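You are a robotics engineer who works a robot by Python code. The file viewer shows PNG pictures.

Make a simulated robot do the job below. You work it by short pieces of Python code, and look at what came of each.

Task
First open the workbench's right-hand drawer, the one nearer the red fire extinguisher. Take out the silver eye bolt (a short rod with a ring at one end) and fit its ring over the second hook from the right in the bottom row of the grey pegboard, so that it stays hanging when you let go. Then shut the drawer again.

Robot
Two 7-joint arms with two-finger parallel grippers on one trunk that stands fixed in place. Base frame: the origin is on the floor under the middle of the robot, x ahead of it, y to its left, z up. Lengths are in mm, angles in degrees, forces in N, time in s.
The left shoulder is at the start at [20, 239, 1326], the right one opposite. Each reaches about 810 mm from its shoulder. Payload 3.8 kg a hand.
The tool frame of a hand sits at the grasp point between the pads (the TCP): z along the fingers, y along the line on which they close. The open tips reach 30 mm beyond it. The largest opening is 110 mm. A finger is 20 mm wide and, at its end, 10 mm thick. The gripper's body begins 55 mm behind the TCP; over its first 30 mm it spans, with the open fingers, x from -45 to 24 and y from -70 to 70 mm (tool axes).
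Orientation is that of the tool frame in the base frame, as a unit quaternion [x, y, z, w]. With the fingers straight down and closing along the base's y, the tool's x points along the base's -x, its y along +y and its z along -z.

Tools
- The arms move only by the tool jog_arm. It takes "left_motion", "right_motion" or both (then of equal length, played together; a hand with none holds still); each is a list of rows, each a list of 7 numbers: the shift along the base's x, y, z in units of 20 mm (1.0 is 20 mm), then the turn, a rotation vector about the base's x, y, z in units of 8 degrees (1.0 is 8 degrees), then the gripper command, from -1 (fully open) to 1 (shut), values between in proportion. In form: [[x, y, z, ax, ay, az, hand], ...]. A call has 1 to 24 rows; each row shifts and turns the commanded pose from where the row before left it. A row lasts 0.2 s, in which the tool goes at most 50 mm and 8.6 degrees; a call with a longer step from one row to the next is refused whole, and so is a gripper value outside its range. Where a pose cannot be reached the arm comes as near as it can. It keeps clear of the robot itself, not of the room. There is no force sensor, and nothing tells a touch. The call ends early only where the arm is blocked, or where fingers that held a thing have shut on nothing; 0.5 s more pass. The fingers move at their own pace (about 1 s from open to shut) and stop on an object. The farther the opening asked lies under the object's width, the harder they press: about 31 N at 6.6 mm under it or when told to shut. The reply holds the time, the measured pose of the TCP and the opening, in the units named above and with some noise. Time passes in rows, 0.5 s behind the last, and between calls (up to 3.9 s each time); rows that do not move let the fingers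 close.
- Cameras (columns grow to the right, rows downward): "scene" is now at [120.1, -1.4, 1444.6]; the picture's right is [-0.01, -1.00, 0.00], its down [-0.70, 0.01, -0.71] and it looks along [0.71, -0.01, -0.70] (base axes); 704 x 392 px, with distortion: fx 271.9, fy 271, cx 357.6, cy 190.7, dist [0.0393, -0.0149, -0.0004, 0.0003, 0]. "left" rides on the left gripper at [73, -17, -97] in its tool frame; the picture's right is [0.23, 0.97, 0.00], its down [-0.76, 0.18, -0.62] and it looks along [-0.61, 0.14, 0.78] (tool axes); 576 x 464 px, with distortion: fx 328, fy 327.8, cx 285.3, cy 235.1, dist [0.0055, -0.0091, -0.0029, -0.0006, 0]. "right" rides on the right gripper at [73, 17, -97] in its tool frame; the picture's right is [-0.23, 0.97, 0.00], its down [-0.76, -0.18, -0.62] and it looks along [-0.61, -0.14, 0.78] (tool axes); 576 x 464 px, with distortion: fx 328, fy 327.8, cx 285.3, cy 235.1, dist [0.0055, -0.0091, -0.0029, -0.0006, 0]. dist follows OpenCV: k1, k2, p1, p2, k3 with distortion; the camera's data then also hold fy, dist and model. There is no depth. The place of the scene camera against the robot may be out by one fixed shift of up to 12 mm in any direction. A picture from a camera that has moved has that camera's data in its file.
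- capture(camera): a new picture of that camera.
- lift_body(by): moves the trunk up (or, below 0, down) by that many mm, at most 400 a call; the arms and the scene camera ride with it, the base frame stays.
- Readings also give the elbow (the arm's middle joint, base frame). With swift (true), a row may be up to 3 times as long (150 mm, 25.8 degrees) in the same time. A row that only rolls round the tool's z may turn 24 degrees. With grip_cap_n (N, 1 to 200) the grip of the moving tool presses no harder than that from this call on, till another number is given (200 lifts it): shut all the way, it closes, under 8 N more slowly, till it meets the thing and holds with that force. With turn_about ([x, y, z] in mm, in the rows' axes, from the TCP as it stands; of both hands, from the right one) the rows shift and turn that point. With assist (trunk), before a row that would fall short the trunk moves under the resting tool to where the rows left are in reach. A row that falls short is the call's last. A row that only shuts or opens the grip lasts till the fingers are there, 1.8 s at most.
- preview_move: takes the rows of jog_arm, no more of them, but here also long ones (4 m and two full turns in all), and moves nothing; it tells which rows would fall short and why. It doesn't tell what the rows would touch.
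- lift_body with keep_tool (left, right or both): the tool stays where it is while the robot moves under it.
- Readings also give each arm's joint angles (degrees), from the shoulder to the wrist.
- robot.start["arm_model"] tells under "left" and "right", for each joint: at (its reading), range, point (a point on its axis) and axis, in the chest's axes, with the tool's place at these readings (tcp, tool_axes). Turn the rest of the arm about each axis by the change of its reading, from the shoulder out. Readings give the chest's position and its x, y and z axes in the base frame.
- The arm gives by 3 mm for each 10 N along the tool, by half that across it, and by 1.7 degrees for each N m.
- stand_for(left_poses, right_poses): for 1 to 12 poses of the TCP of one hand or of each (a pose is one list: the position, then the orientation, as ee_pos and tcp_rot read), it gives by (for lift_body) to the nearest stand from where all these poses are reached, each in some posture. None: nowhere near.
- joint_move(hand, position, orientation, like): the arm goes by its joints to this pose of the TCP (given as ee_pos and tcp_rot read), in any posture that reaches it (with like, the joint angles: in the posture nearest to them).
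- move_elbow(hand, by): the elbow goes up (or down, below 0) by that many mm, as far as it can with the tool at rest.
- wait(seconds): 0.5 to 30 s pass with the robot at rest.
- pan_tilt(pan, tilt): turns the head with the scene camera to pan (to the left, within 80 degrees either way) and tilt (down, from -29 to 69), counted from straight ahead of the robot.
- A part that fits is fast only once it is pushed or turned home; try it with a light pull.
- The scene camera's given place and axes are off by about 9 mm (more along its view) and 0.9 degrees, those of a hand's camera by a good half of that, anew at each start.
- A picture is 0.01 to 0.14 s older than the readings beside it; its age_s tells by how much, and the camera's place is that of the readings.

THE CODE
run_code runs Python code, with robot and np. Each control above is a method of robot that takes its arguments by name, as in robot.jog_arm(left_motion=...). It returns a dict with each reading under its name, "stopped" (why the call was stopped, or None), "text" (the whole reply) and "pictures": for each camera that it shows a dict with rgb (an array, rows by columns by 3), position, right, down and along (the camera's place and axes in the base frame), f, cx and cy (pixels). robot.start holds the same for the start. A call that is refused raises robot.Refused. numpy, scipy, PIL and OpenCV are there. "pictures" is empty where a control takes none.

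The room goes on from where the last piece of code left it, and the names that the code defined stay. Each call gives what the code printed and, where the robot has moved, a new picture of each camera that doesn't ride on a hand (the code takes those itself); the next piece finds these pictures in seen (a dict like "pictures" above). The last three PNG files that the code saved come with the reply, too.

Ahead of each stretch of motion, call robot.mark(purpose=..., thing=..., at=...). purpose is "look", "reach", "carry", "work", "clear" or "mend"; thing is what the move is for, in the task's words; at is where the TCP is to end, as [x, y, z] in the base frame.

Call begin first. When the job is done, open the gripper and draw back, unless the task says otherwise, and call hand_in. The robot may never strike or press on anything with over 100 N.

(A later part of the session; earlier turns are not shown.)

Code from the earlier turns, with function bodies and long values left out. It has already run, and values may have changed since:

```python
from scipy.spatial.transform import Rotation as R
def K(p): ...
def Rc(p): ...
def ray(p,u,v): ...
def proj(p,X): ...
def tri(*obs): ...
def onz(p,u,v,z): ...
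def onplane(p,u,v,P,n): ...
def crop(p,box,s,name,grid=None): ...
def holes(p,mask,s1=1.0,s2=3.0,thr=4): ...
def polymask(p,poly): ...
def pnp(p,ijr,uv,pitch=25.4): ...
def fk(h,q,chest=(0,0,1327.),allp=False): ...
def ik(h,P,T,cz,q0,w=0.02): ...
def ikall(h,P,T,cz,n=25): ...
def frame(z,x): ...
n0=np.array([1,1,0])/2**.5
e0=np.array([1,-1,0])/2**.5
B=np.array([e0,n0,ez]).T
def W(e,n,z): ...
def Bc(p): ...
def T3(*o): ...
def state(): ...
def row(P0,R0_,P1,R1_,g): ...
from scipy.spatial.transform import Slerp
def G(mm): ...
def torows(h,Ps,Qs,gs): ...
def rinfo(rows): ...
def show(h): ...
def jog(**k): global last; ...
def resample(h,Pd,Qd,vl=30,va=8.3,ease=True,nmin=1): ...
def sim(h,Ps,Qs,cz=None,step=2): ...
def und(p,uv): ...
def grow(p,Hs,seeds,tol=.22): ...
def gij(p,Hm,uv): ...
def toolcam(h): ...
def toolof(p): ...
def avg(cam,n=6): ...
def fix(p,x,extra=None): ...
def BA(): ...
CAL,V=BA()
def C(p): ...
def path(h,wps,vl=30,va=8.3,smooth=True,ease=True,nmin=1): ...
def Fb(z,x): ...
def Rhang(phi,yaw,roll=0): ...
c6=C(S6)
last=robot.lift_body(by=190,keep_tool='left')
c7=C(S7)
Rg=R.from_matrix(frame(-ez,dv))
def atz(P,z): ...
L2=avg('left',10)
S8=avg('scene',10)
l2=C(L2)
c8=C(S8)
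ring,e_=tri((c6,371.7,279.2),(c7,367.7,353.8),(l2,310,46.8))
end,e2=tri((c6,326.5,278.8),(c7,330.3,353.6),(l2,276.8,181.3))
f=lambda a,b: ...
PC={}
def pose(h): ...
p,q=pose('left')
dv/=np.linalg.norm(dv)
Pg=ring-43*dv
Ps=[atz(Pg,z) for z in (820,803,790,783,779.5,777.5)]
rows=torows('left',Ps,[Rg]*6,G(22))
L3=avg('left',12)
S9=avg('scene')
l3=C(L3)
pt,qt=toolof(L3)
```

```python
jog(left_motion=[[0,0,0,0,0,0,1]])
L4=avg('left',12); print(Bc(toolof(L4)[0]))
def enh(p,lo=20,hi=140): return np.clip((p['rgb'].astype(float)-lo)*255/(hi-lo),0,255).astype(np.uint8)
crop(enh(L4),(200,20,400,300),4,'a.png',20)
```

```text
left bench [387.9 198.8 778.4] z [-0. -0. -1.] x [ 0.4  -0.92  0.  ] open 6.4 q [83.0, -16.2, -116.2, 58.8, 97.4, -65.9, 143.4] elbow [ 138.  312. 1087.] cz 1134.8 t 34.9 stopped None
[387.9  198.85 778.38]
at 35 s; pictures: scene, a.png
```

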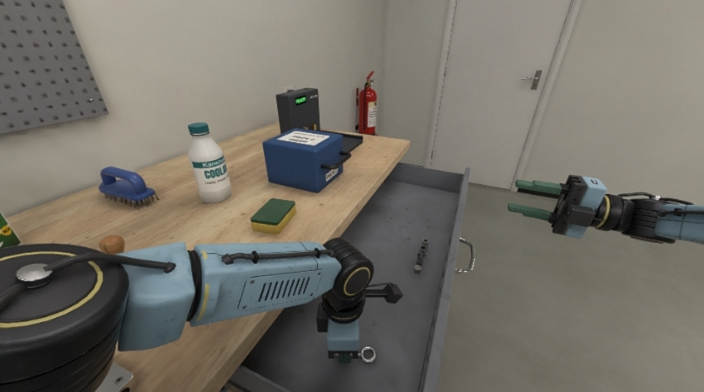

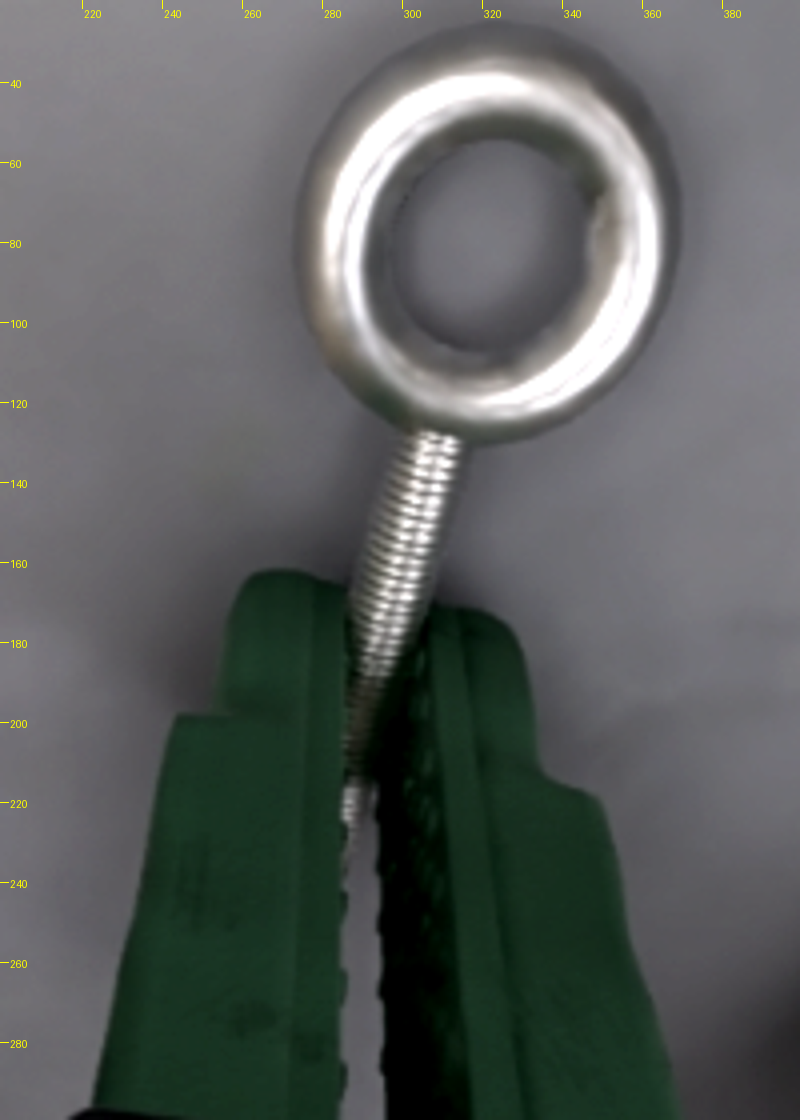

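```python
robot.mark(purpose='carry',thing="silver eye bolt",at=list(W(195,850,1385)))
last=robot.lift_body(by=325); show('left'); show('right')
last=robot.pan_tilt(pan=28,tilt=15)
L5=avg('left',12); S10=avg('scene',12)
crop(L5,(0,0,576,464),2,'a.png',50); crop(S10,(200,0,540,200),4,'b.png',20)
```

```text
left bench [ 388.1  198.3 1101.3] z [-0.   -0.01 -1.  ] x [ 0.4  -0.92  0.  ] open 6.4 q [83.4, -16.4, -116.5, 59.0, 97.9, -65.8, 143.5] elbow [ 138.  313. 1409.] cz 1458.0 t 39.1 stopped None
right bench [ 703.   -67.3 1309.4] z [0. 1. 0.] x [ 1. -0.  0.] open 45.3 q [96.7, 84.2, -128.5, 67.2, 26.7, 69.2, -31.1] elbow [ 448. -339. 1448.] cz 1458.0 t 39.1 stopped None
at 41 s; pictures: scene, a.png, b.png
```

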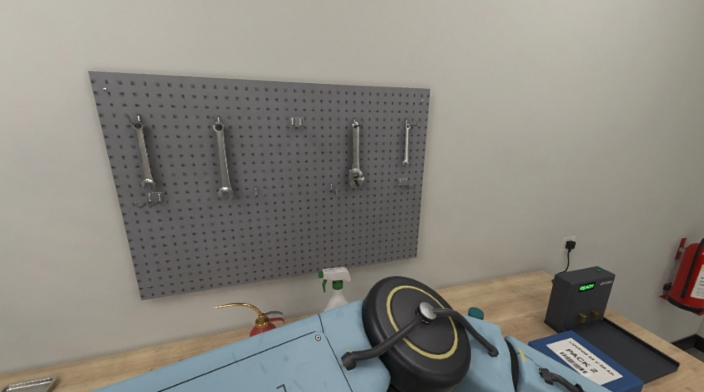

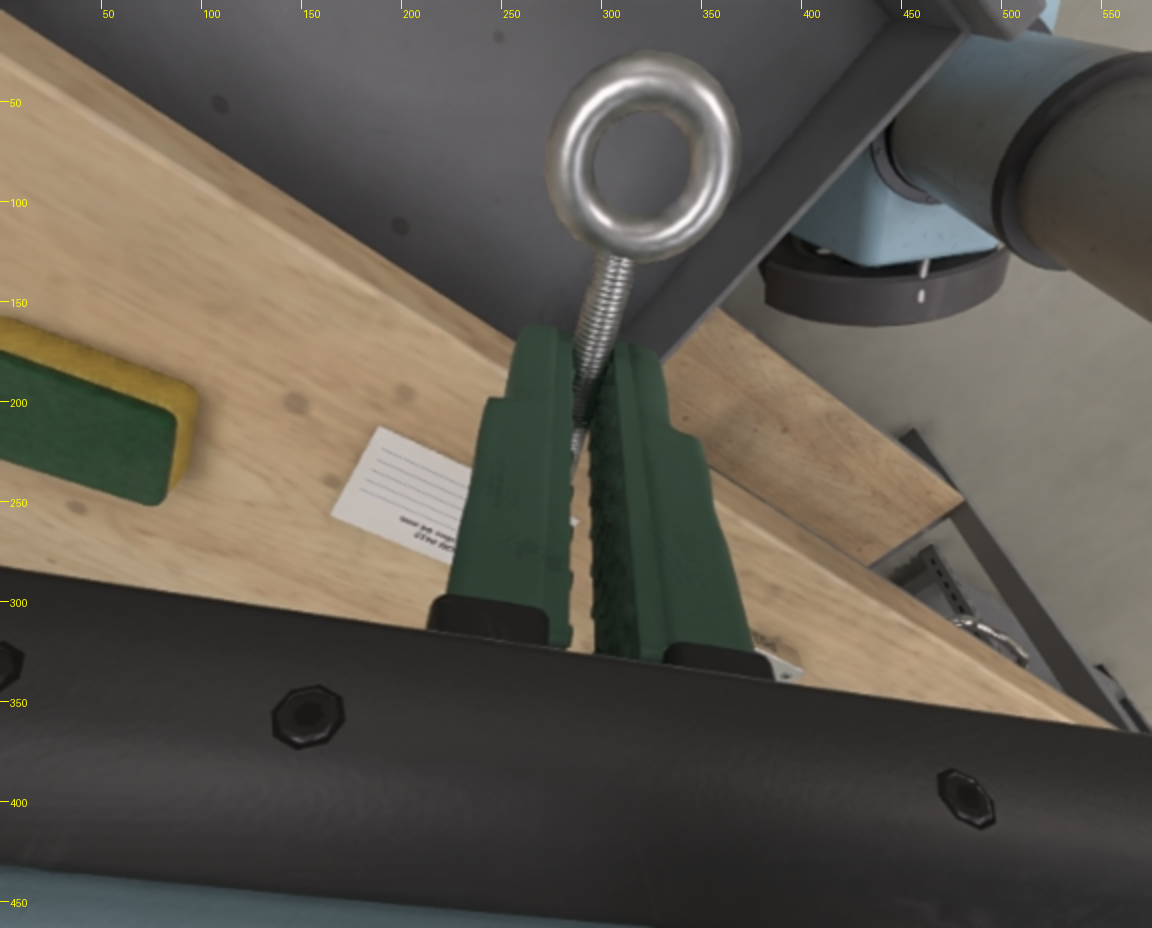

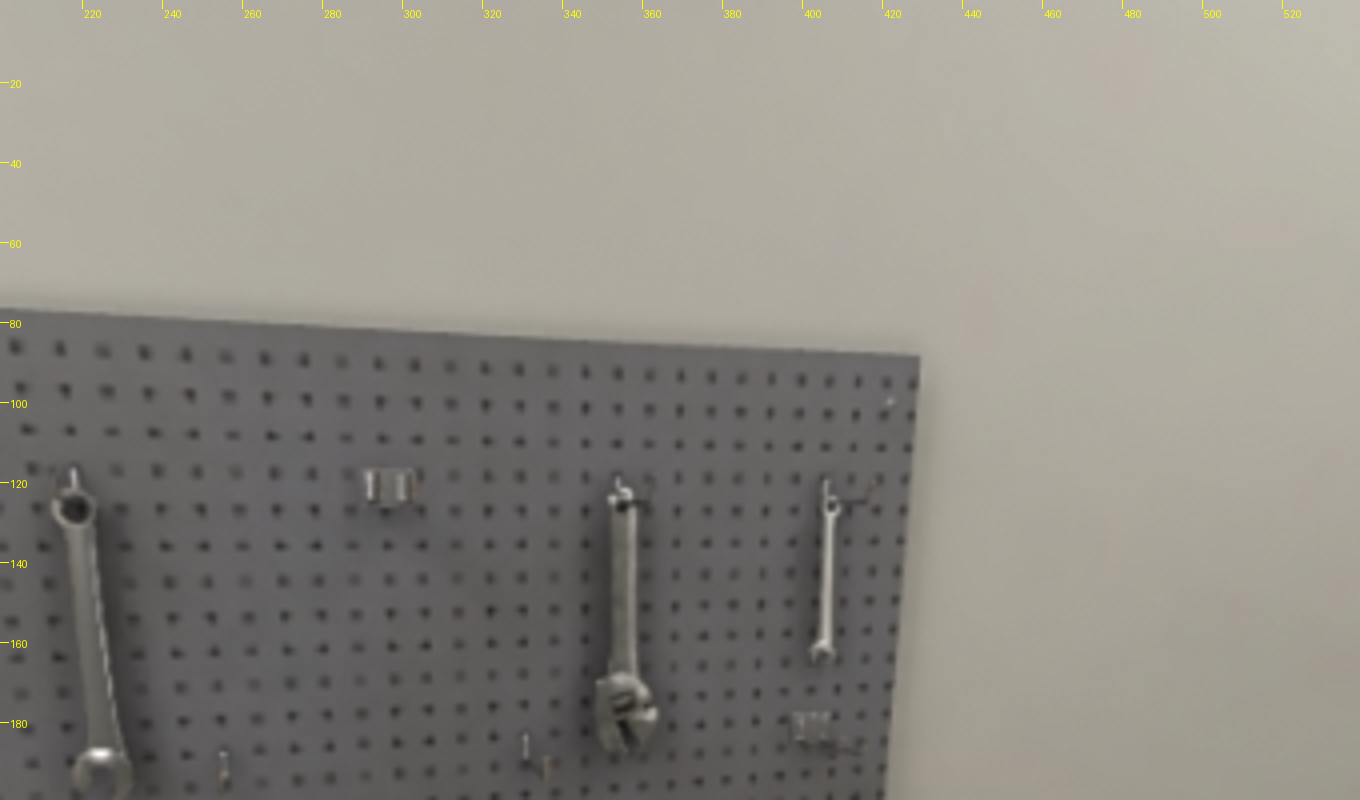

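```python
c10=C(S10)
print('bend',T3((V['S1'],374,151),(V['R1'],112.5,159.5),(c10,335.6,194.5)),'tip',T3((V['S1'],375,144.5),(V['R1'],104.5,161.3),(c10,336.5,188.5)))
TL=C(toolcam('left')); RT=onz(TL,321.2,81.5,26.3); print('ring in tool',RT)
tipdir=W(0,-.45,.89); shank=W(0,-.995,.1)
p,q=pose('left')
for phi,yaw,roll in [(32,22,0),(32,22,20),(32,22,35),(32,22,50),(32,22,70),(32,30,30),(32,15,40)]:
    Q=Rhang(phi,yaw,roll); ax=-Q.as_matrix()[:,2]
    P1=W(205,865,1435)-Q.apply(RT); P2=W(214,907,1380)-Q.apply(RT); P3=W(214,922,1377)-Q.apply(RT)
    print(phi,yaw,roll,np.degrees(np.arccos([ax@tipdir,ax@shank])),round(np.degrees((Q*q.inv()).magnitude())),robot.preview_move(left_motion=[row(p,q,P1,Q,1),row(P1,Q,P2,Q,1),row(P2,Q,P3,Q,1)])['text'])
```

```text
bend (array([ 214.15,  906.87, 1379.78]), [1.1, 0.7, 0.6]) tip (array([ 214.27,  897.58, 1399.91]), [0.7, 1.6, 0.9])
ring in tool [42.79 -0.03 26.3 ]
32 22 0 [34.36 33.35] 141 every row is in reach
32 22 20 [34.36 33.35] 124 every row is in reach
32 22 35 [34.36 33.35] 111 every row is in reach
32 22 50 [34.36 33.35] 100 left hand would fall short: row 3 (row 3: the arm is stretched; short by 4.0 mm and 0.0 degrees; no clear posture reaches the last pose from here; with assist the robot looks for a place from which the rows are in reach)
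32 22 70 [34.36 33.35] 85 left hand would fall short: row 3 (row 3: the arm is stretched; short by 11.0 mm and 0.0 degrees; no clear posture reaches the last pose from here; with assist the robot looks for a place from which the rows are in reach)
32 30 30 [36.67 38.39] 109 left hand would fall short: row 3 (row 3: the arm is stretched; short by 5.0 mm and 0.0 degrees; no clear posture reaches the last pose from here; with assist the robot looks for a place from which the rows are in reach)
32 15 40 [32.83 29.77] 113 every row is in reach
at 41 s; pictures: scene
```

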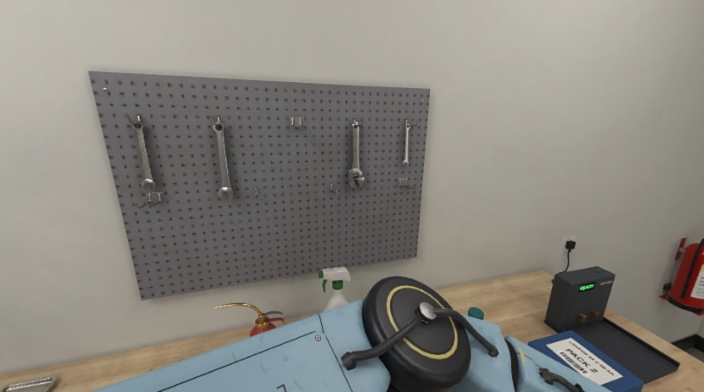

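```python
TIP=W(214,897.6,1400); BEND=W(214,907,1380); ROOT=W(213.6,972,1375)
Qh=Rhang(33,20,15)
for rp in [(207,872,1432),(200,858,1425),(205,860,1415),(210,865,1415),(210,860,1410)]:
    P1=W(*rp)-Qh.apply(RT); print(rp,proj(TL,Qh.inv().apply(np.array([TIP,BEND,ROOT])-P1)).round().tolist())
P1=W(210,860,1410)-Qh.apply(RT)
Ps,Qs=path('left',[((p+P1)/2+W(-25,0,25),Slerp([0,1],R.concatenate([q,Qh]))(.5)),(P1,Qh)],vl=33)
rows=torows('left',Ps,Qs,1); print(rinfo(rows)); sim('left',Ps,Qs,step=3)
print(robot.preview_move(left_motion=rows)['text'])
P2=BEND-Qh.apply(RT); P3=W(214,925,1376)-Qh.apply(RT)
print(robot.preview_move(left_motion=rows[:22]+[row(Ps[21],Qs[21],P2,Qh,1),row(P2,Qh,P3,Qh,1)])['text'])
```

```text
(207, 872, 1432) [[308.0, 89.0], [300.0, 104.0], [258.0, 24.0]]
(200, 858, 1425) [[312.0, 48.0], [303.0, 69.0], [260.0, -7.0]]
(205, 860, 1415) [[303.0, 33.0], [295.0, 58.0], [250.0, -21.0]]
(210, 865, 1415) [[296.0, 46.0], [288.0, 69.0], [245.0, -12.0]]
(210, 860, 1410) [[291.0, 25.0], [284.0, 52.0], [240.0, -28.0]]
(23, np.float64(32.7), np.float64(6.23))
0 [ 382.  211. 1110.] [ 0.02 -0.   -1.  ] cam [ 427.  153. 1208.] [  86.  -13. -117.   64.   97.  -64.  148.] 0.0
3 [ 345.  289. 1157.] [ 0.17  0.05 -0.98] cam [ 388.  239. 1261.] [  97.    3. -120.   87.   91.  -55.  169.] 0.0
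6 [ 311.  369. 1202.] [ 0.29  0.13 -0.95] cam [ 350.  327. 1310.] [ 121.    0. -147.   96.  114.  -27.  172.] 8.5
9 [ 280.  453. 1244.] [ 0.39  0.24 -0.89] cam [ 312.  416. 1357.] [ 124.   16. -147.   95.  112.  -29.  172.] 23.0
12 [ 253.  538. 1283.] [ 0.44  0.37 -0.81] cam [ 275.  506. 1399.] [ 125.   28. -147.   90.  111.  -30.  172.] 33.9
15 [ 228.  626. 1320.] [ 0.45  0.52 -0.73] cam [ 239.  595. 1438.] [ 124.   34. -147.   79.  115.  -29.  172.] 44.2
18 [ 206.  715. 1354.] [ 0.4   0.66 -0.64] cam [ 206.  682. 1472.] [ 119.   34. -147.   60.  123.  -29.  172.] 53.7
21 [ 187.  807. 1385.] [ 0.31  0.77 -0.56] cam [ 177.  769. 1501.] [  96.   16. -147.    2.  139.  -43.  172.] 56.1
22 [ 184.  822. 1390.] [ 0.29  0.79 -0.54] cam [ 173.  783. 1505.] [  96.   17. -147.    2.  140.  -41.  172.] 47.9
every row is in reach
every row is in reach
at 41 s; pictures: scene
```

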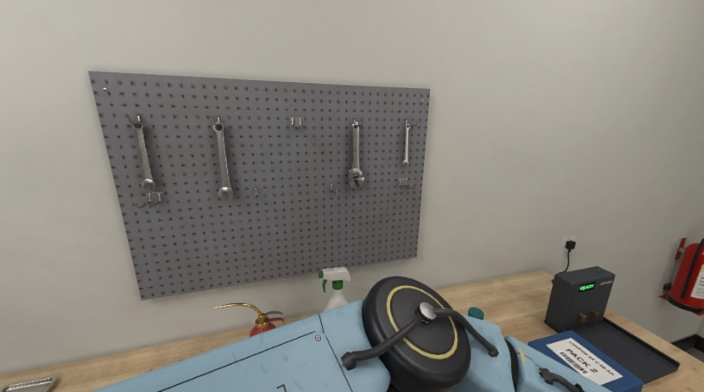

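```python
P1=W(200,869,1431)-Qh.apply(RT)
Ps,Qs=path('left',[(P1,Qh)],vl=32)
rows=torows('left',Ps,Qs,1); print(rinfo(rows))
t=robot.preview_move(left_motion=rows)['text']; print(t)
if 'every row' in t:
    robot.mark(purpose='carry',thing="silver eye bolt, to the second hook from the right in the bottom row",at=list(P2))
    jog(left_motion=rows)
    L6=avg('left',12); S11=avg('scene',8); l6=C(L6)
    pt,qt=toolof(L6); print('ring',Bc(pt+qt.apply(RT)),proj(l6,[TIP,BEND,ROOT]))
    crop(L6,(0,0,576,464),2,'a.png',50); crop(L6,(230,0,400,150),7,'b.png',10)
```

```text
(24, np.float64(32.0), np.float64(5.62))
every row is in reach
left bench [ 174.9  832.1 1410.3] z [ 0.29  0.78 -0.55] x [0.43 0.41 0.81] open 6.4 q [69.6, 6.6, 22.9, 56.9, -20.8, -66.7, 162.5] elbow [  28.  435. 1374.] cz 1461.7 t 46.1 stopped None
ring [ 200.76  870.25 1430.34] [[319.93  77.83]
 [310.    94.5 ]
 [266.12  15.22]]
at 46 s; pictures: scene, a.png, b.png
```

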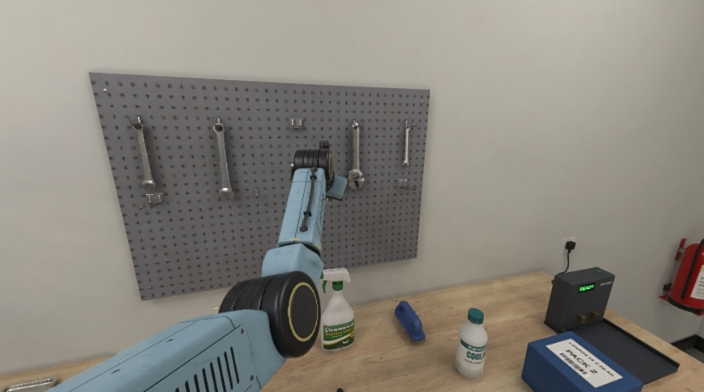

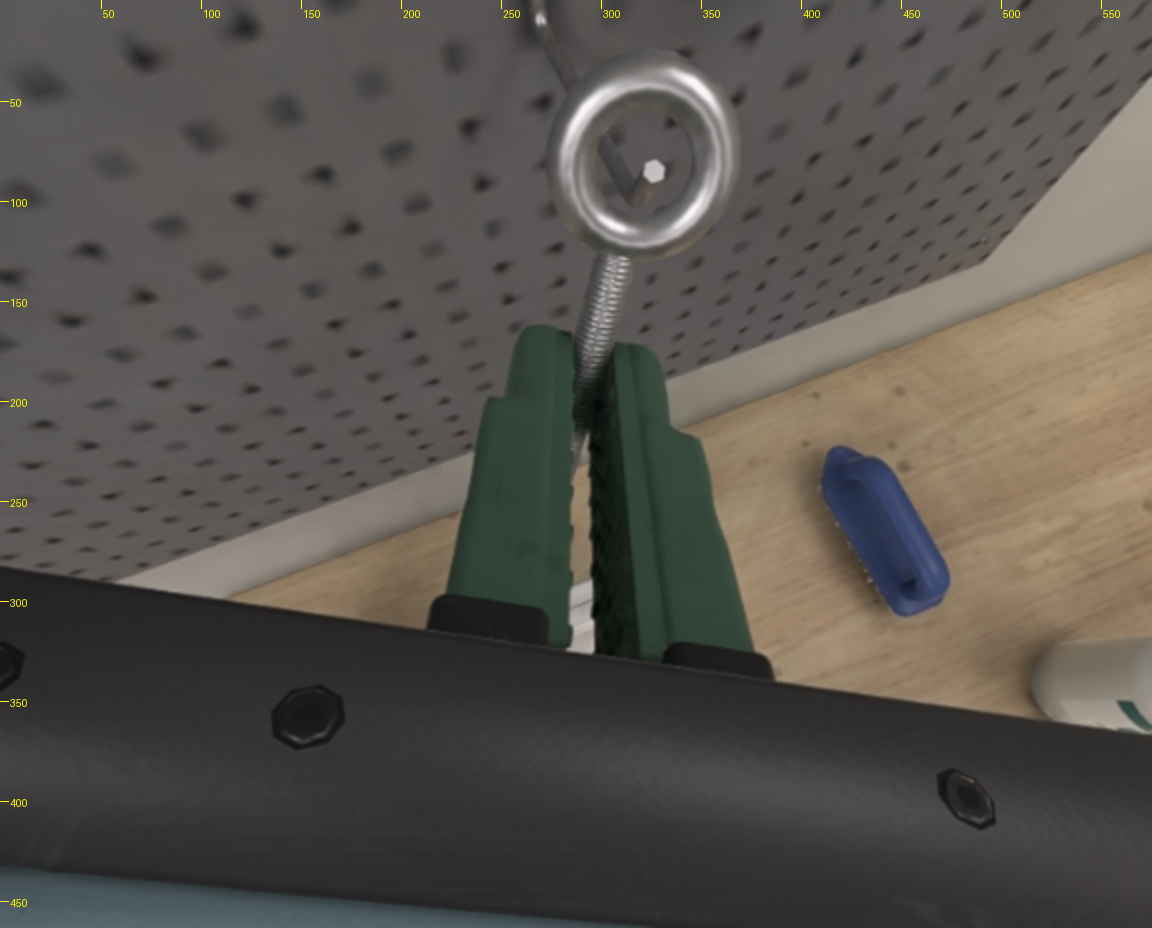

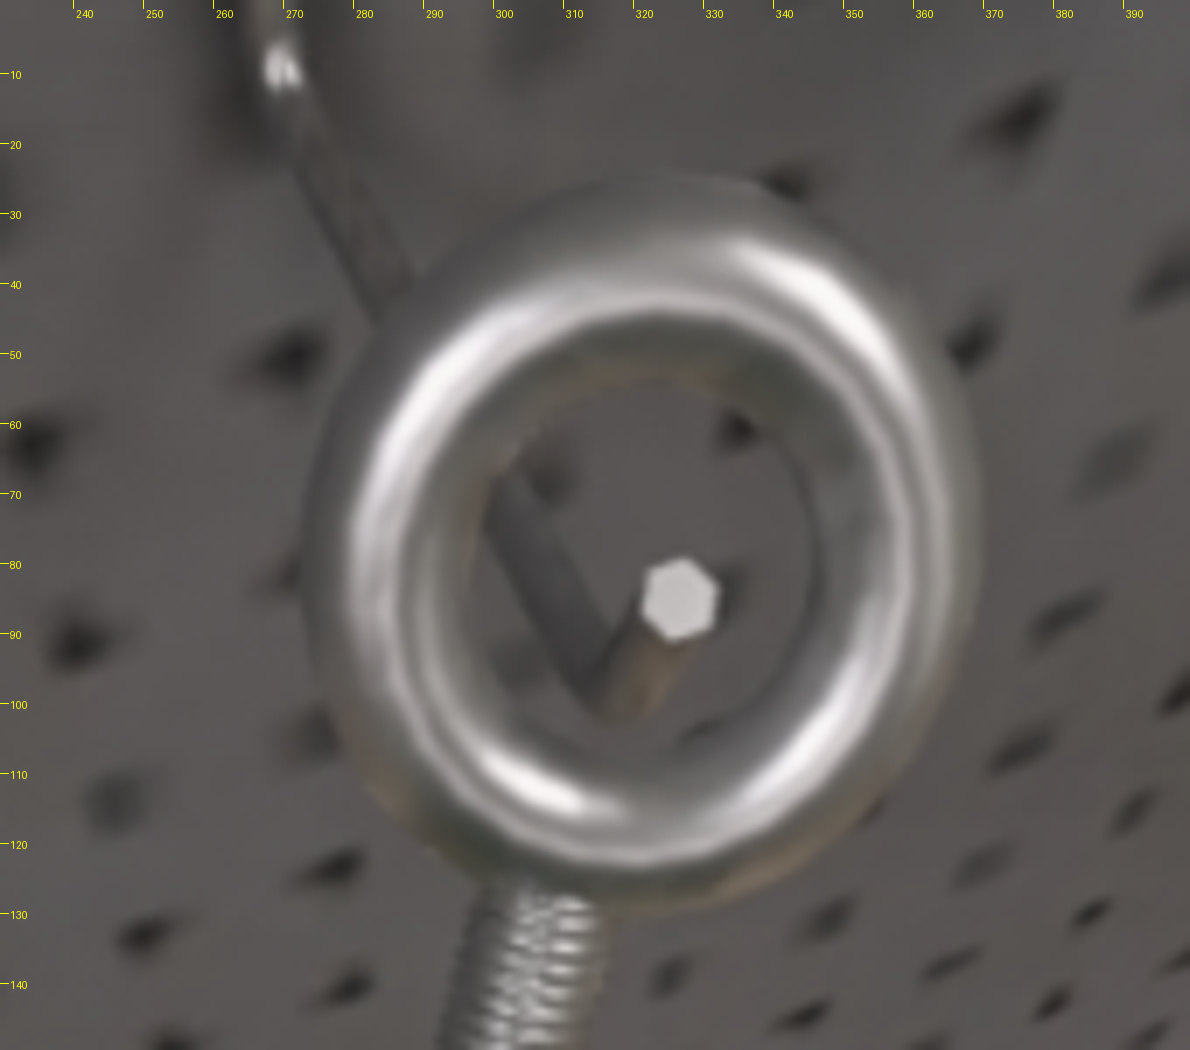

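```python
def locate(Lp,mask):
    l=C(Lp); Hs=np.vstack([holes(Lp,mask&(np.arange(464)[:,None]>=110),1.8,5,3),holes(Lp,mask&(np.arange(464)[:,None]<110),3,8,3)])
    O=W(*CAL[21:24]); P=np.array([onplane(l,*h,O,n0) for h in Hs]); ij=np.c_[(P-O)@e0,(P-O)[:,2]]/CAL[27]
    off=np.angle(np.exp(2j*np.pi*ij).mean(0))/2/np.pi; ok=np.abs(ij-off-(ij-off).round()).max(1)<.2
    ijr=(ij-off).round()[ok]; uv=Hs[ok]
    a,b,c=pnp(l,ijr,uv,25.4); k=c<1.5; a,b,c=pnp(l,ijr[k],uv[k],25.4)
    print('grid',len(c),off*25.4,Bc(b),np.degrees(R.from_matrix(B.T@a).as_rotvec()),np.median(c)); return a,b
m=polymask(L6,[(4,4),(250,4),(250,160),(232,222),(60,283),(4,276)])|polymask(L6,[(372,4),(572,4),(570,36),(490,125),(340,183),(335,140),(375,110)])
Mb,Ob2=locate(L6,m)
root=onplane(l6,270,12,Ob2-Mb[:,1]*4,Mb[:,1]); print('root',Bc(root),(root-Ob2)@Mb)
for nm,uv,dist_ in [('tip',(326.7,85.2),79.4),('bend',(317,98),70)]:
    a=onplane(l6,*uv,Ob2,Mb[:,0]); b=onplane(l6,*uv,Ob2-Mb[:,1]*dist_,Mb[:,1]); print(nm,Bc(a),(a-Ob2)@Mb,Bc(b),(b-Ob2)@Mb)
print('wire',11.5/328*((TIP-l6['position'])@l6['along']))
```

```text
grid 171 [ 2.39 -0.95] [ 215.76  977.23 1370.38] [-0.02 -0.12 -0.01] 0.2621969398753866
root [ 216.42  973.23 1375.2 ] [ 0.68 -4.    4.82]
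tip [ 215.67  893.82 1398.8 ] [  0.   -83.43  28.4 ] [ 217.85  897.83 1393.85] [  2.17 -79.41  23.44]
bend [ 215.71  902.32 1381.8 ] [  0.   -74.92  11.39] [ 218.16  907.23 1375.43] [  2.43 -70.01   5.02]
wire 5.028703969044449
at 46 s; pictures: none, as the robot has not moved
```

```python
TIP=W(216.2,894.8,1397.6); BEND=W(216.4,903.6,1380.1); ROOT=W(216.4,973,1375.2)
p,q=pose('left'); r0=p+q.apply(RT); td=(TIP-BEND)/np.linalg.norm(TIP-BEND)
goal=TIP-1*td
Ps=[r0+(goal-r0)*s-Qh.apply(RT) for s in (.15,.38,.6,.78,.91,1)]
rows=torows('left',Ps,[Qh]*6,1); t=robot.preview_move(left_motion=rows)['text']; print(t)
if 'every row' in t:
    jog(left_motion=rows)
    L7=avg('left',12); l7=C(L7); pt,qt=toolof(L7); print('ring',Bc(pt+qt.apply(RT)),proj(l7,[TIP,BEND,ROOT]))
    crop(L7,(230,0,400,150),7,'b.png',10)
    R5=avg('right',8); print(proj(C(R5),TIP)); crop(R5,(0,0,576,464),2,'a.png',50)
```

```text
every row is in reach
left bench [ 190.6  856.7 1377.9] z [ 0.29  0.79 -0.54] x [0.42 0.4  0.81] open 6.4 q [72.4, 8.7, 22.8, 42.5, -22.3, -55.4, 166.8] elbow [  21.  443. 1389.] cz 1461.7 t 47.8 stopped None
ring [ 216.12  894.69 1398.52] [[321.1   83.37]
 [309.36 101.11]
 [252.6   -5.55]]
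[[297.88 175.25]]
at 48 s; pictures: scene, b.png, a.png
```

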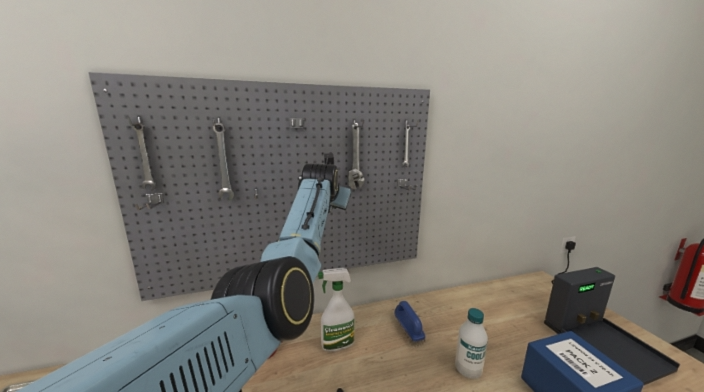

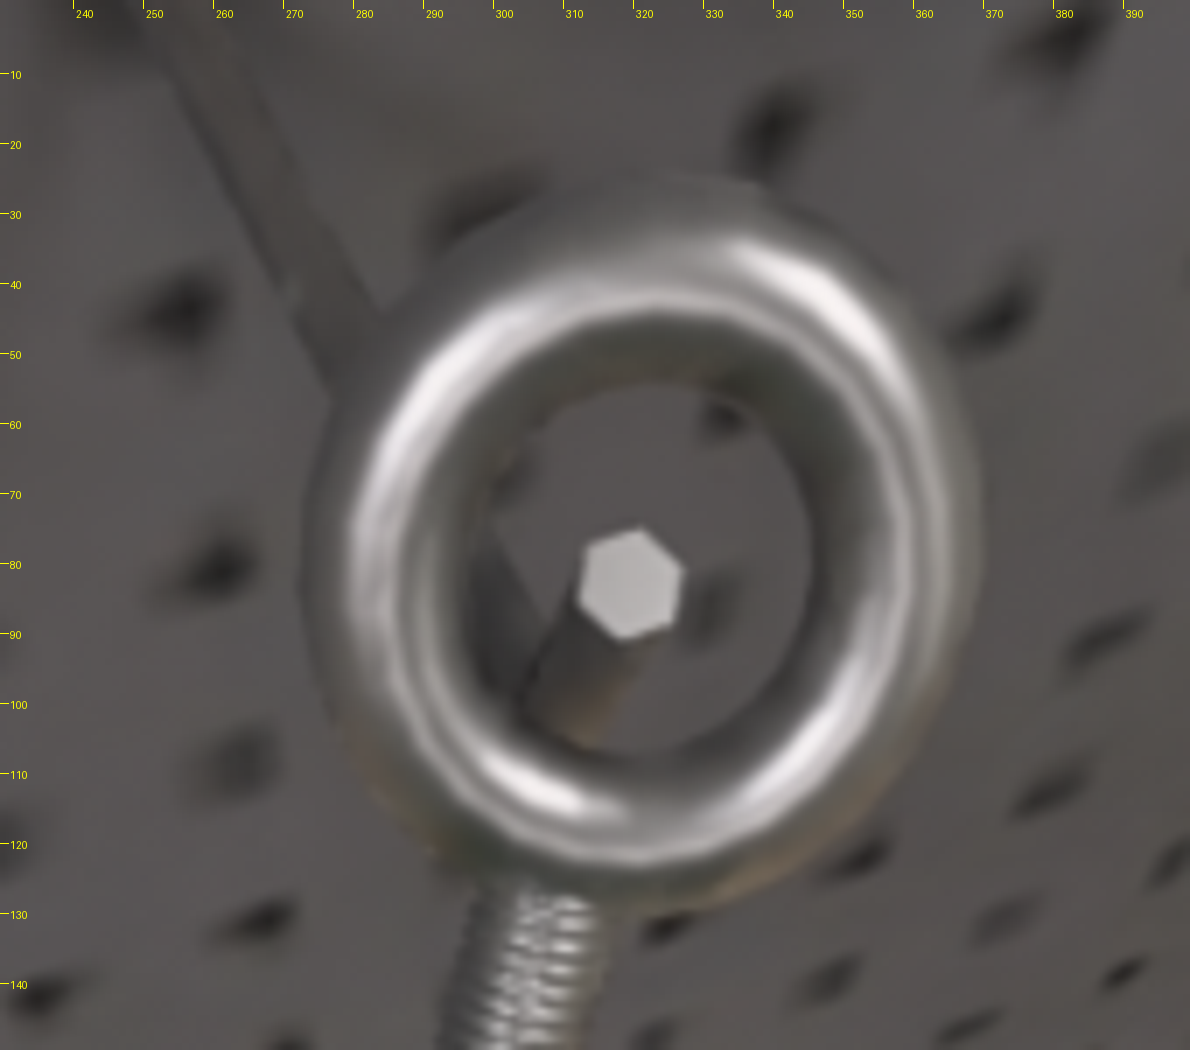

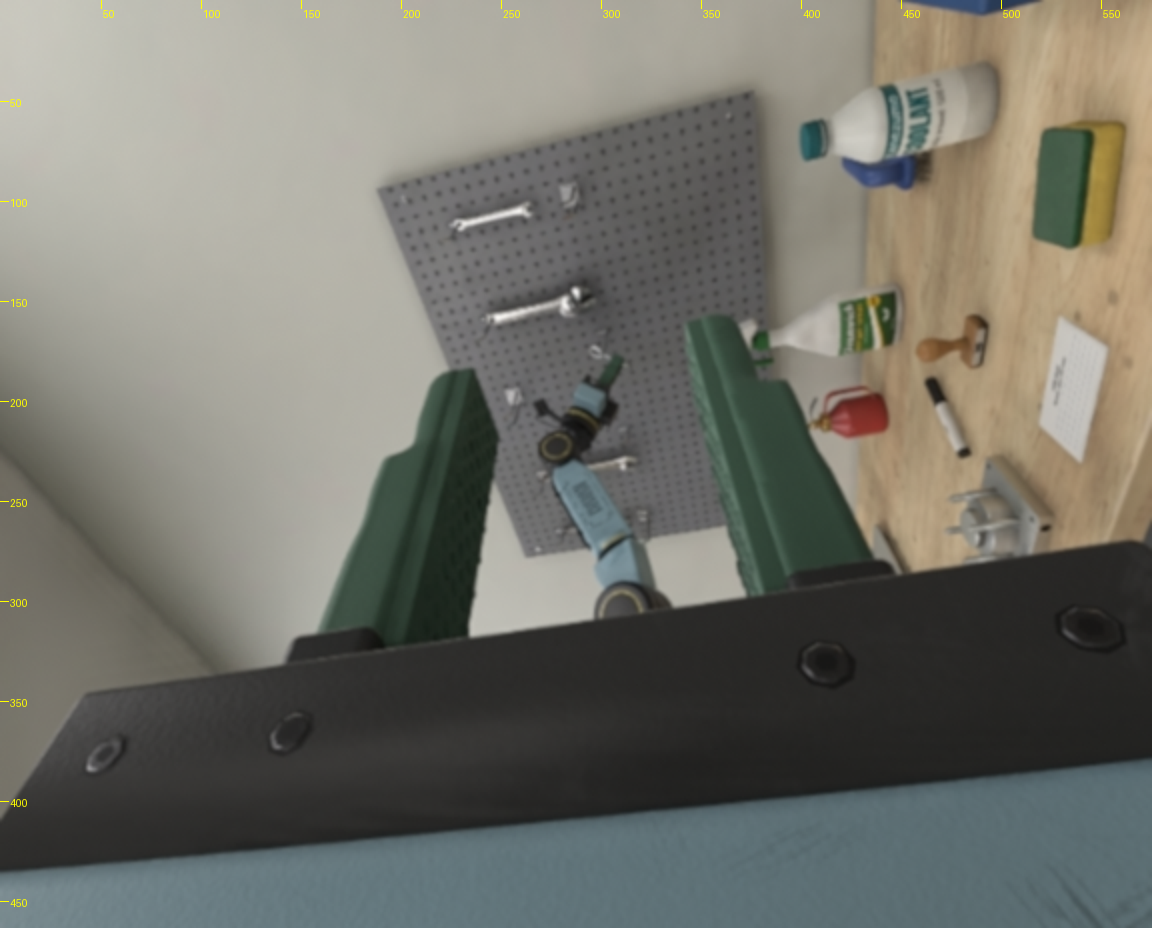

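```python
wp=[((215.7,896.6,1394.3),33,20),((215.7,899.5,1388.7),33,20),((215.7,902.5,1383.8),32,20),((215.7,906.5,1380.6),30,19.5),((215.8,911.5,1379),27,18.5),((215.8,917,1377.7),23,17.5),((215.8,922,1376.2),19,16.5),((215.8,925,1374.8),16,16)]
Qs=[Rhang(w[1],w[2],15) for w in wp]; Ps=[W(*w[0])-Q.apply(RT) for w,Q in zip(wp,Qs)]
rows=torows('left',Ps,Qs,1); print(rinfo(rows)); sim('left',Ps,Qs)
t=robot.preview_move(left_motion=rows)['text']; print(t)
```

```text
(8, np.float64(8.1), np.float64(4.12))
0 [ 190.  858. 1374.] [ 0.29  0.79 -0.54] cam [ 179.  820. 1490.] [ 72.   9.  23.  42. -22. -55. 167.] 0.0
2 [ 190.  865. 1363.] [ 0.29  0.8  -0.53] cam [ 178.  824. 1478.] [ 72.  10.  23.  39. -22. -51. 167.] 0.0
4 [ 192.  875. 1354.] [ 0.28  0.84 -0.45] cam [ 178.  824. 1465.] [ 71.   9.  25.  37. -26. -43. 170.] 0.0
6 [ 194.  888. 1346.] [ 0.27  0.91 -0.33] cam [ 178.  823. 1448.] [ 73.   6.  39.  32. -43. -27. 172.] 0.0
7 [ 195.  893. 1342.] [ 0.26  0.92 -0.28] cam [ 177.  822. 1441.] [ 75.   5.  52.  28. -55. -20. 172.] 0.0
every row is in reach
at 48 s; pictures: scene
```

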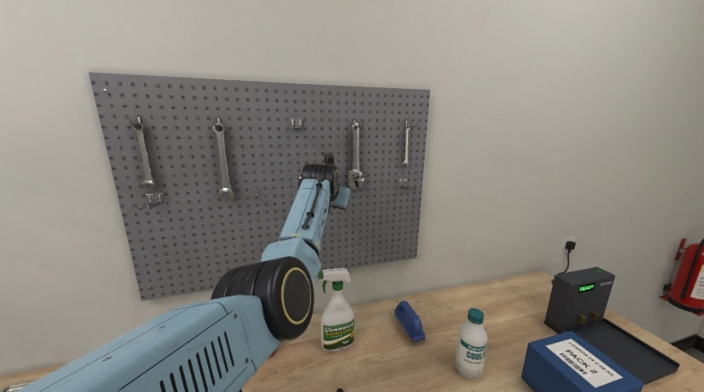

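```python
wp=[((215.7,896.6,1394.3),33,20),((215.7,899.5,1388.7),33,20),((215.7,902.5,1383.8),31.5,20.3),((215.7,906.5,1380.6),29,20.7),((215.8,911,1379),26,21.2),((215.8,915.5,1377.9),23,21.6),((215.8,919,1376.8),21,22),((215.8,921,1375.6),20,22)]
Qs=[Rhang(w[1],w[2],15) for w in wp]; Ps=[W(*w[0])-Q.apply(RT) for w,Q in zip(wp,Qs)]
rows=torows('left',Ps,Qs,1); print(rinfo(rows)); sim('left',Ps,Qs)
t=robot.preview_move(left_motion=rows)['text']; print(t)
if 'every row' in t:
    robot.mark(purpose='carry',thing="silver eye bolt's ring over the second hook from the right in the bottom row",at=list(Ps[-1]))
    jog(left_motion=rows)
    L8=avg('left',12); l8=C(L8); pt,qt=toolof(L8); print('ring',Bc(pt+qt.apply(RT)),proj(l8,[TIP,BEND,ROOT]))
    crop(L8,(230,0,400,170),6,'b.png',10)
    R5=avg('right',8); crop(R5,(270,150,330,210),12,'a.png',10)
```

```text
(8, np.float64(7.2), np.float64(3.04))
0 [ 190.  858. 1374.] [ 0.29  0.79 -0.54] cam [ 179.  820. 1490.] [ 72.   9.  23.  42. -22. -55. 167.] 0.0
2 [ 190.  865. 1362.] [ 0.3   0.8  -0.52] cam [ 177.  823. 1477.] [ 72.  10.  22.  40. -21. -51. 167.] 0.0
4 [ 190.  876. 1353.] [ 0.33  0.84 -0.44] cam [ 173.  824. 1463.] [ 69.  11.  21.  39. -18. -43. 167.] 0.0
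6 [ 191.  887. 1348.] [ 0.35  0.87 -0.36] cam [ 169.  827. 1452.] [ 69.  12.  19.  36. -16. -35. 167.] 0.0
7 [ 191.  889. 1346.] [ 0.35  0.87 -0.34] cam [ 169.  827. 1449.] [ 69.  13.  19.  34. -16. -33. 167.] 0.0
every row is in reach
left bench [ 190.6  886.2 1348.8] z [ 0.35  0.87 -0.33] x [0.36 0.21 0.91] open 6.4 q [69.8, 10.0, 29.0, 34.6, -20.6, -31.2, 161.6] elbow [  11.  449. 1373.] cz 1460.7 t 49.6 stopped None
ring [ 215.    918.04 1379.03] [[372.99  61.36]
 [346.68 103.77]
 [266.48  16.01]]
at 50 s; pictures: scene, b.png, a.png
```

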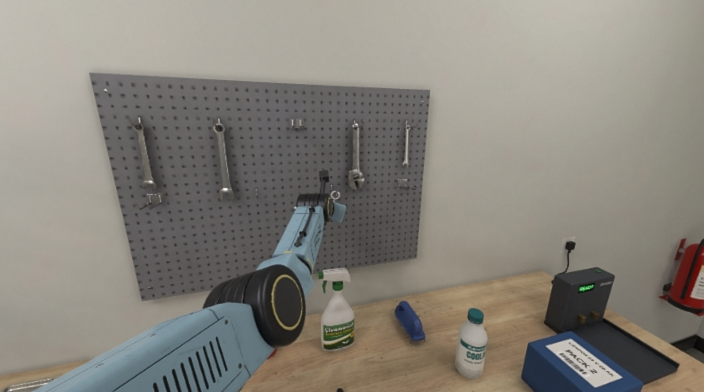

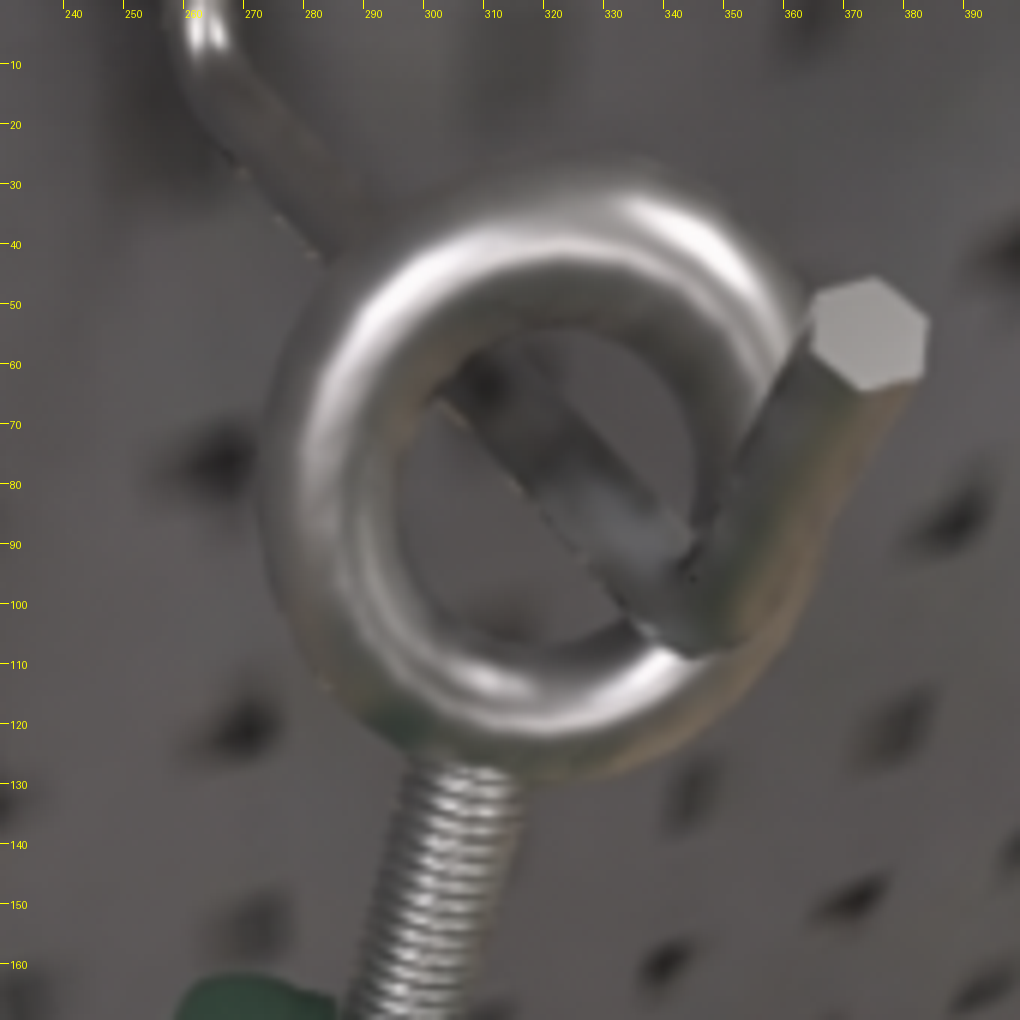

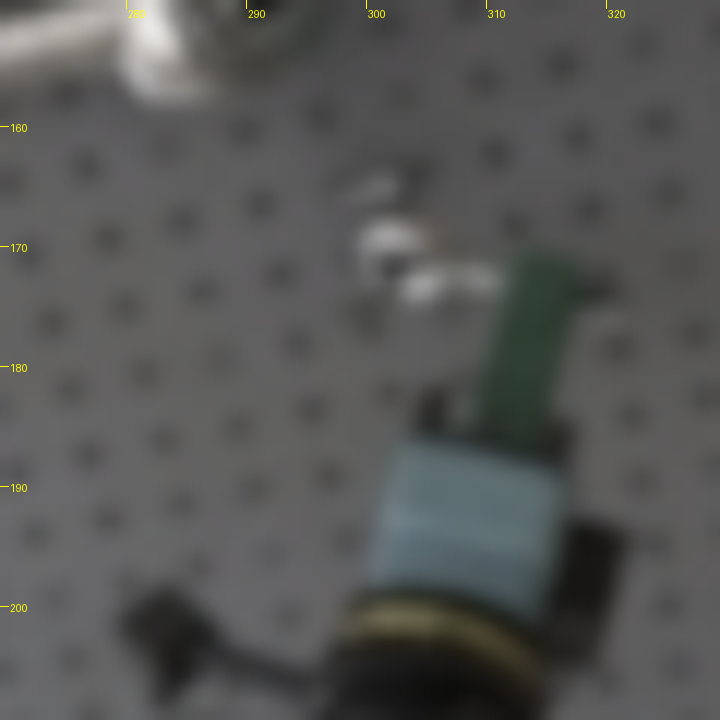

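```python
back=W(-np.sin(np.radians(22)),-np.cos(np.radians(22)),0)
p,q=pose('left')
robot.mark(purpose='clear',thing="silver eye bolt",at=list(p+back*130))
rows=[list(W(0,1,-4.5)/20)+[0,0,0,1],[0,0,0,0,0,0,1],[0,0,0,0,0,0,G(50)]]+[list(back*s/20)+[0,0,0,G(50)] for s in (8,17,27,31,30,17)]
t=robot.preview_move(left_motion=rows)['text']; print(t)
if 'every row' in t:
    jog(left_motion=rows)
    L9=avg('left',3); S12=avg('scene',3)
    crop(L9,(0,0,576,464),2,'a.png',50); crop(S12,(230,110,440,260),5,'b.png',20)
```

```text
every row is in reach
left bench [ 143.1  767.7 1340.1] z [ 0.35  0.87 -0.34] x [0.36 0.21 0.91] open 50.5 q [46.2, -5.8, 31.6, 89.4, -13.9, -57.1, 149.2] elbow [  36.  346. 1256.] cz 1460.4 t 52.2 stopped None
at 52 s; pictures: scene, a.png, b.png
```

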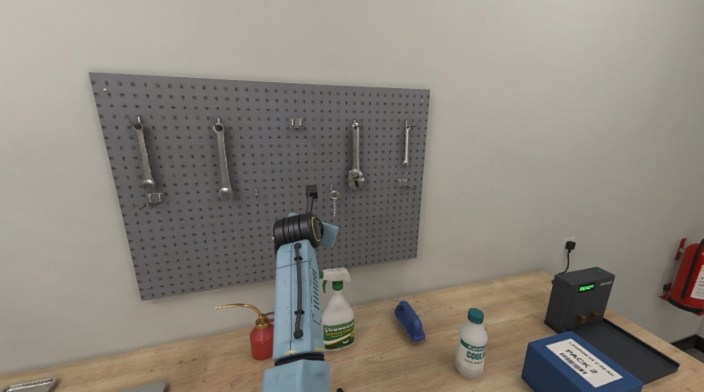

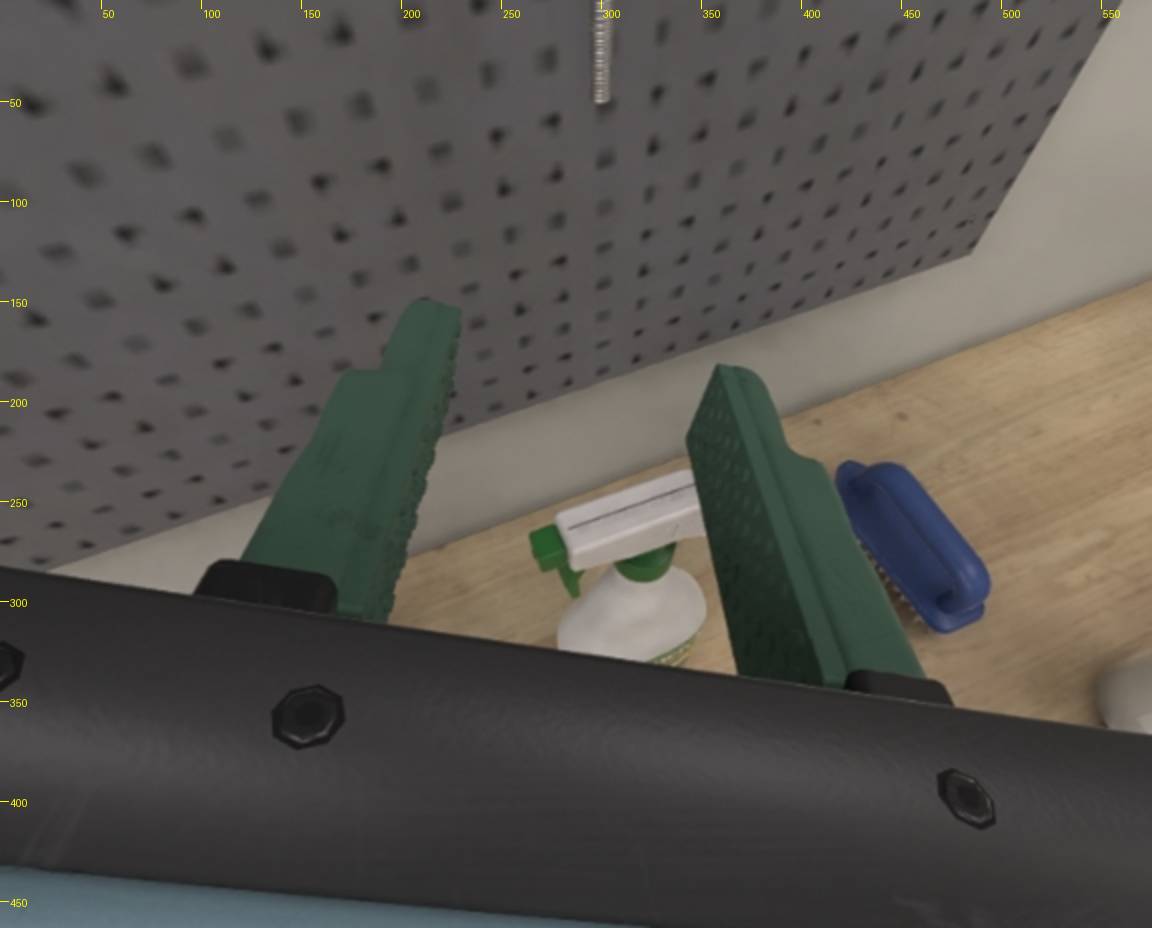

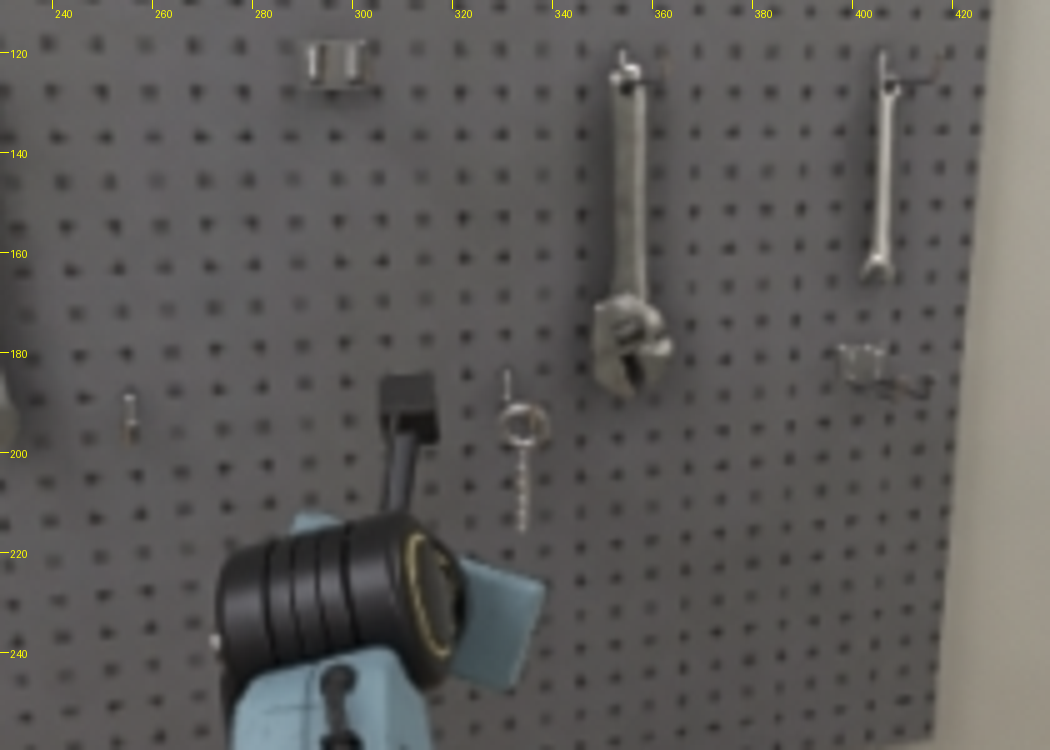

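```python
robot.mark(purpose='reach',thing="workbench's right-hand drawer handle",at=list(W(698,-1,797)))
last=robot.pan_tilt(pan=-5,tilt=16)
last=robot.lift_body(by=-400,keep_tool='left'); show('left'); show('right')
S13=avg('scene'); R6=avg('right'); c13=C(S13)
crop(S13,(0,0,704,392),2,'a.png',50); crop(R6,(0,0,576,464),1,'b.png',50)
print(proj(c13,[W(704,0,797),W(640,42,797),W(768,42,797)]))
```

```text
left bench [ 143.1  768.3 1340.5] z [ 0.35  0.87 -0.34] x [0.36 0.21 0.91] open 50.5 q [104.4, 5.6, 20.6, 48.4, -28.5, -77.7, 157.7] elbow [  28.  426. 1167.] cz 1062.3 t 60.1 stopped None
right bench [702.4 -66.2 910.8] z [0.   1.   0.01] x [ 1. -0.  0.] open 45.3 q [91.8, 84.1, -123.4, 66.6, 26.3, 69.4, -31.0] elbow [ 446. -337. 1044.] cz 1062.3 t 60.1 stopped None
[[611.65 351.99]
 [580.05 361.96]
 [583.36 320.81]]
at 60 s; pictures: scene, a.png, b.png
```

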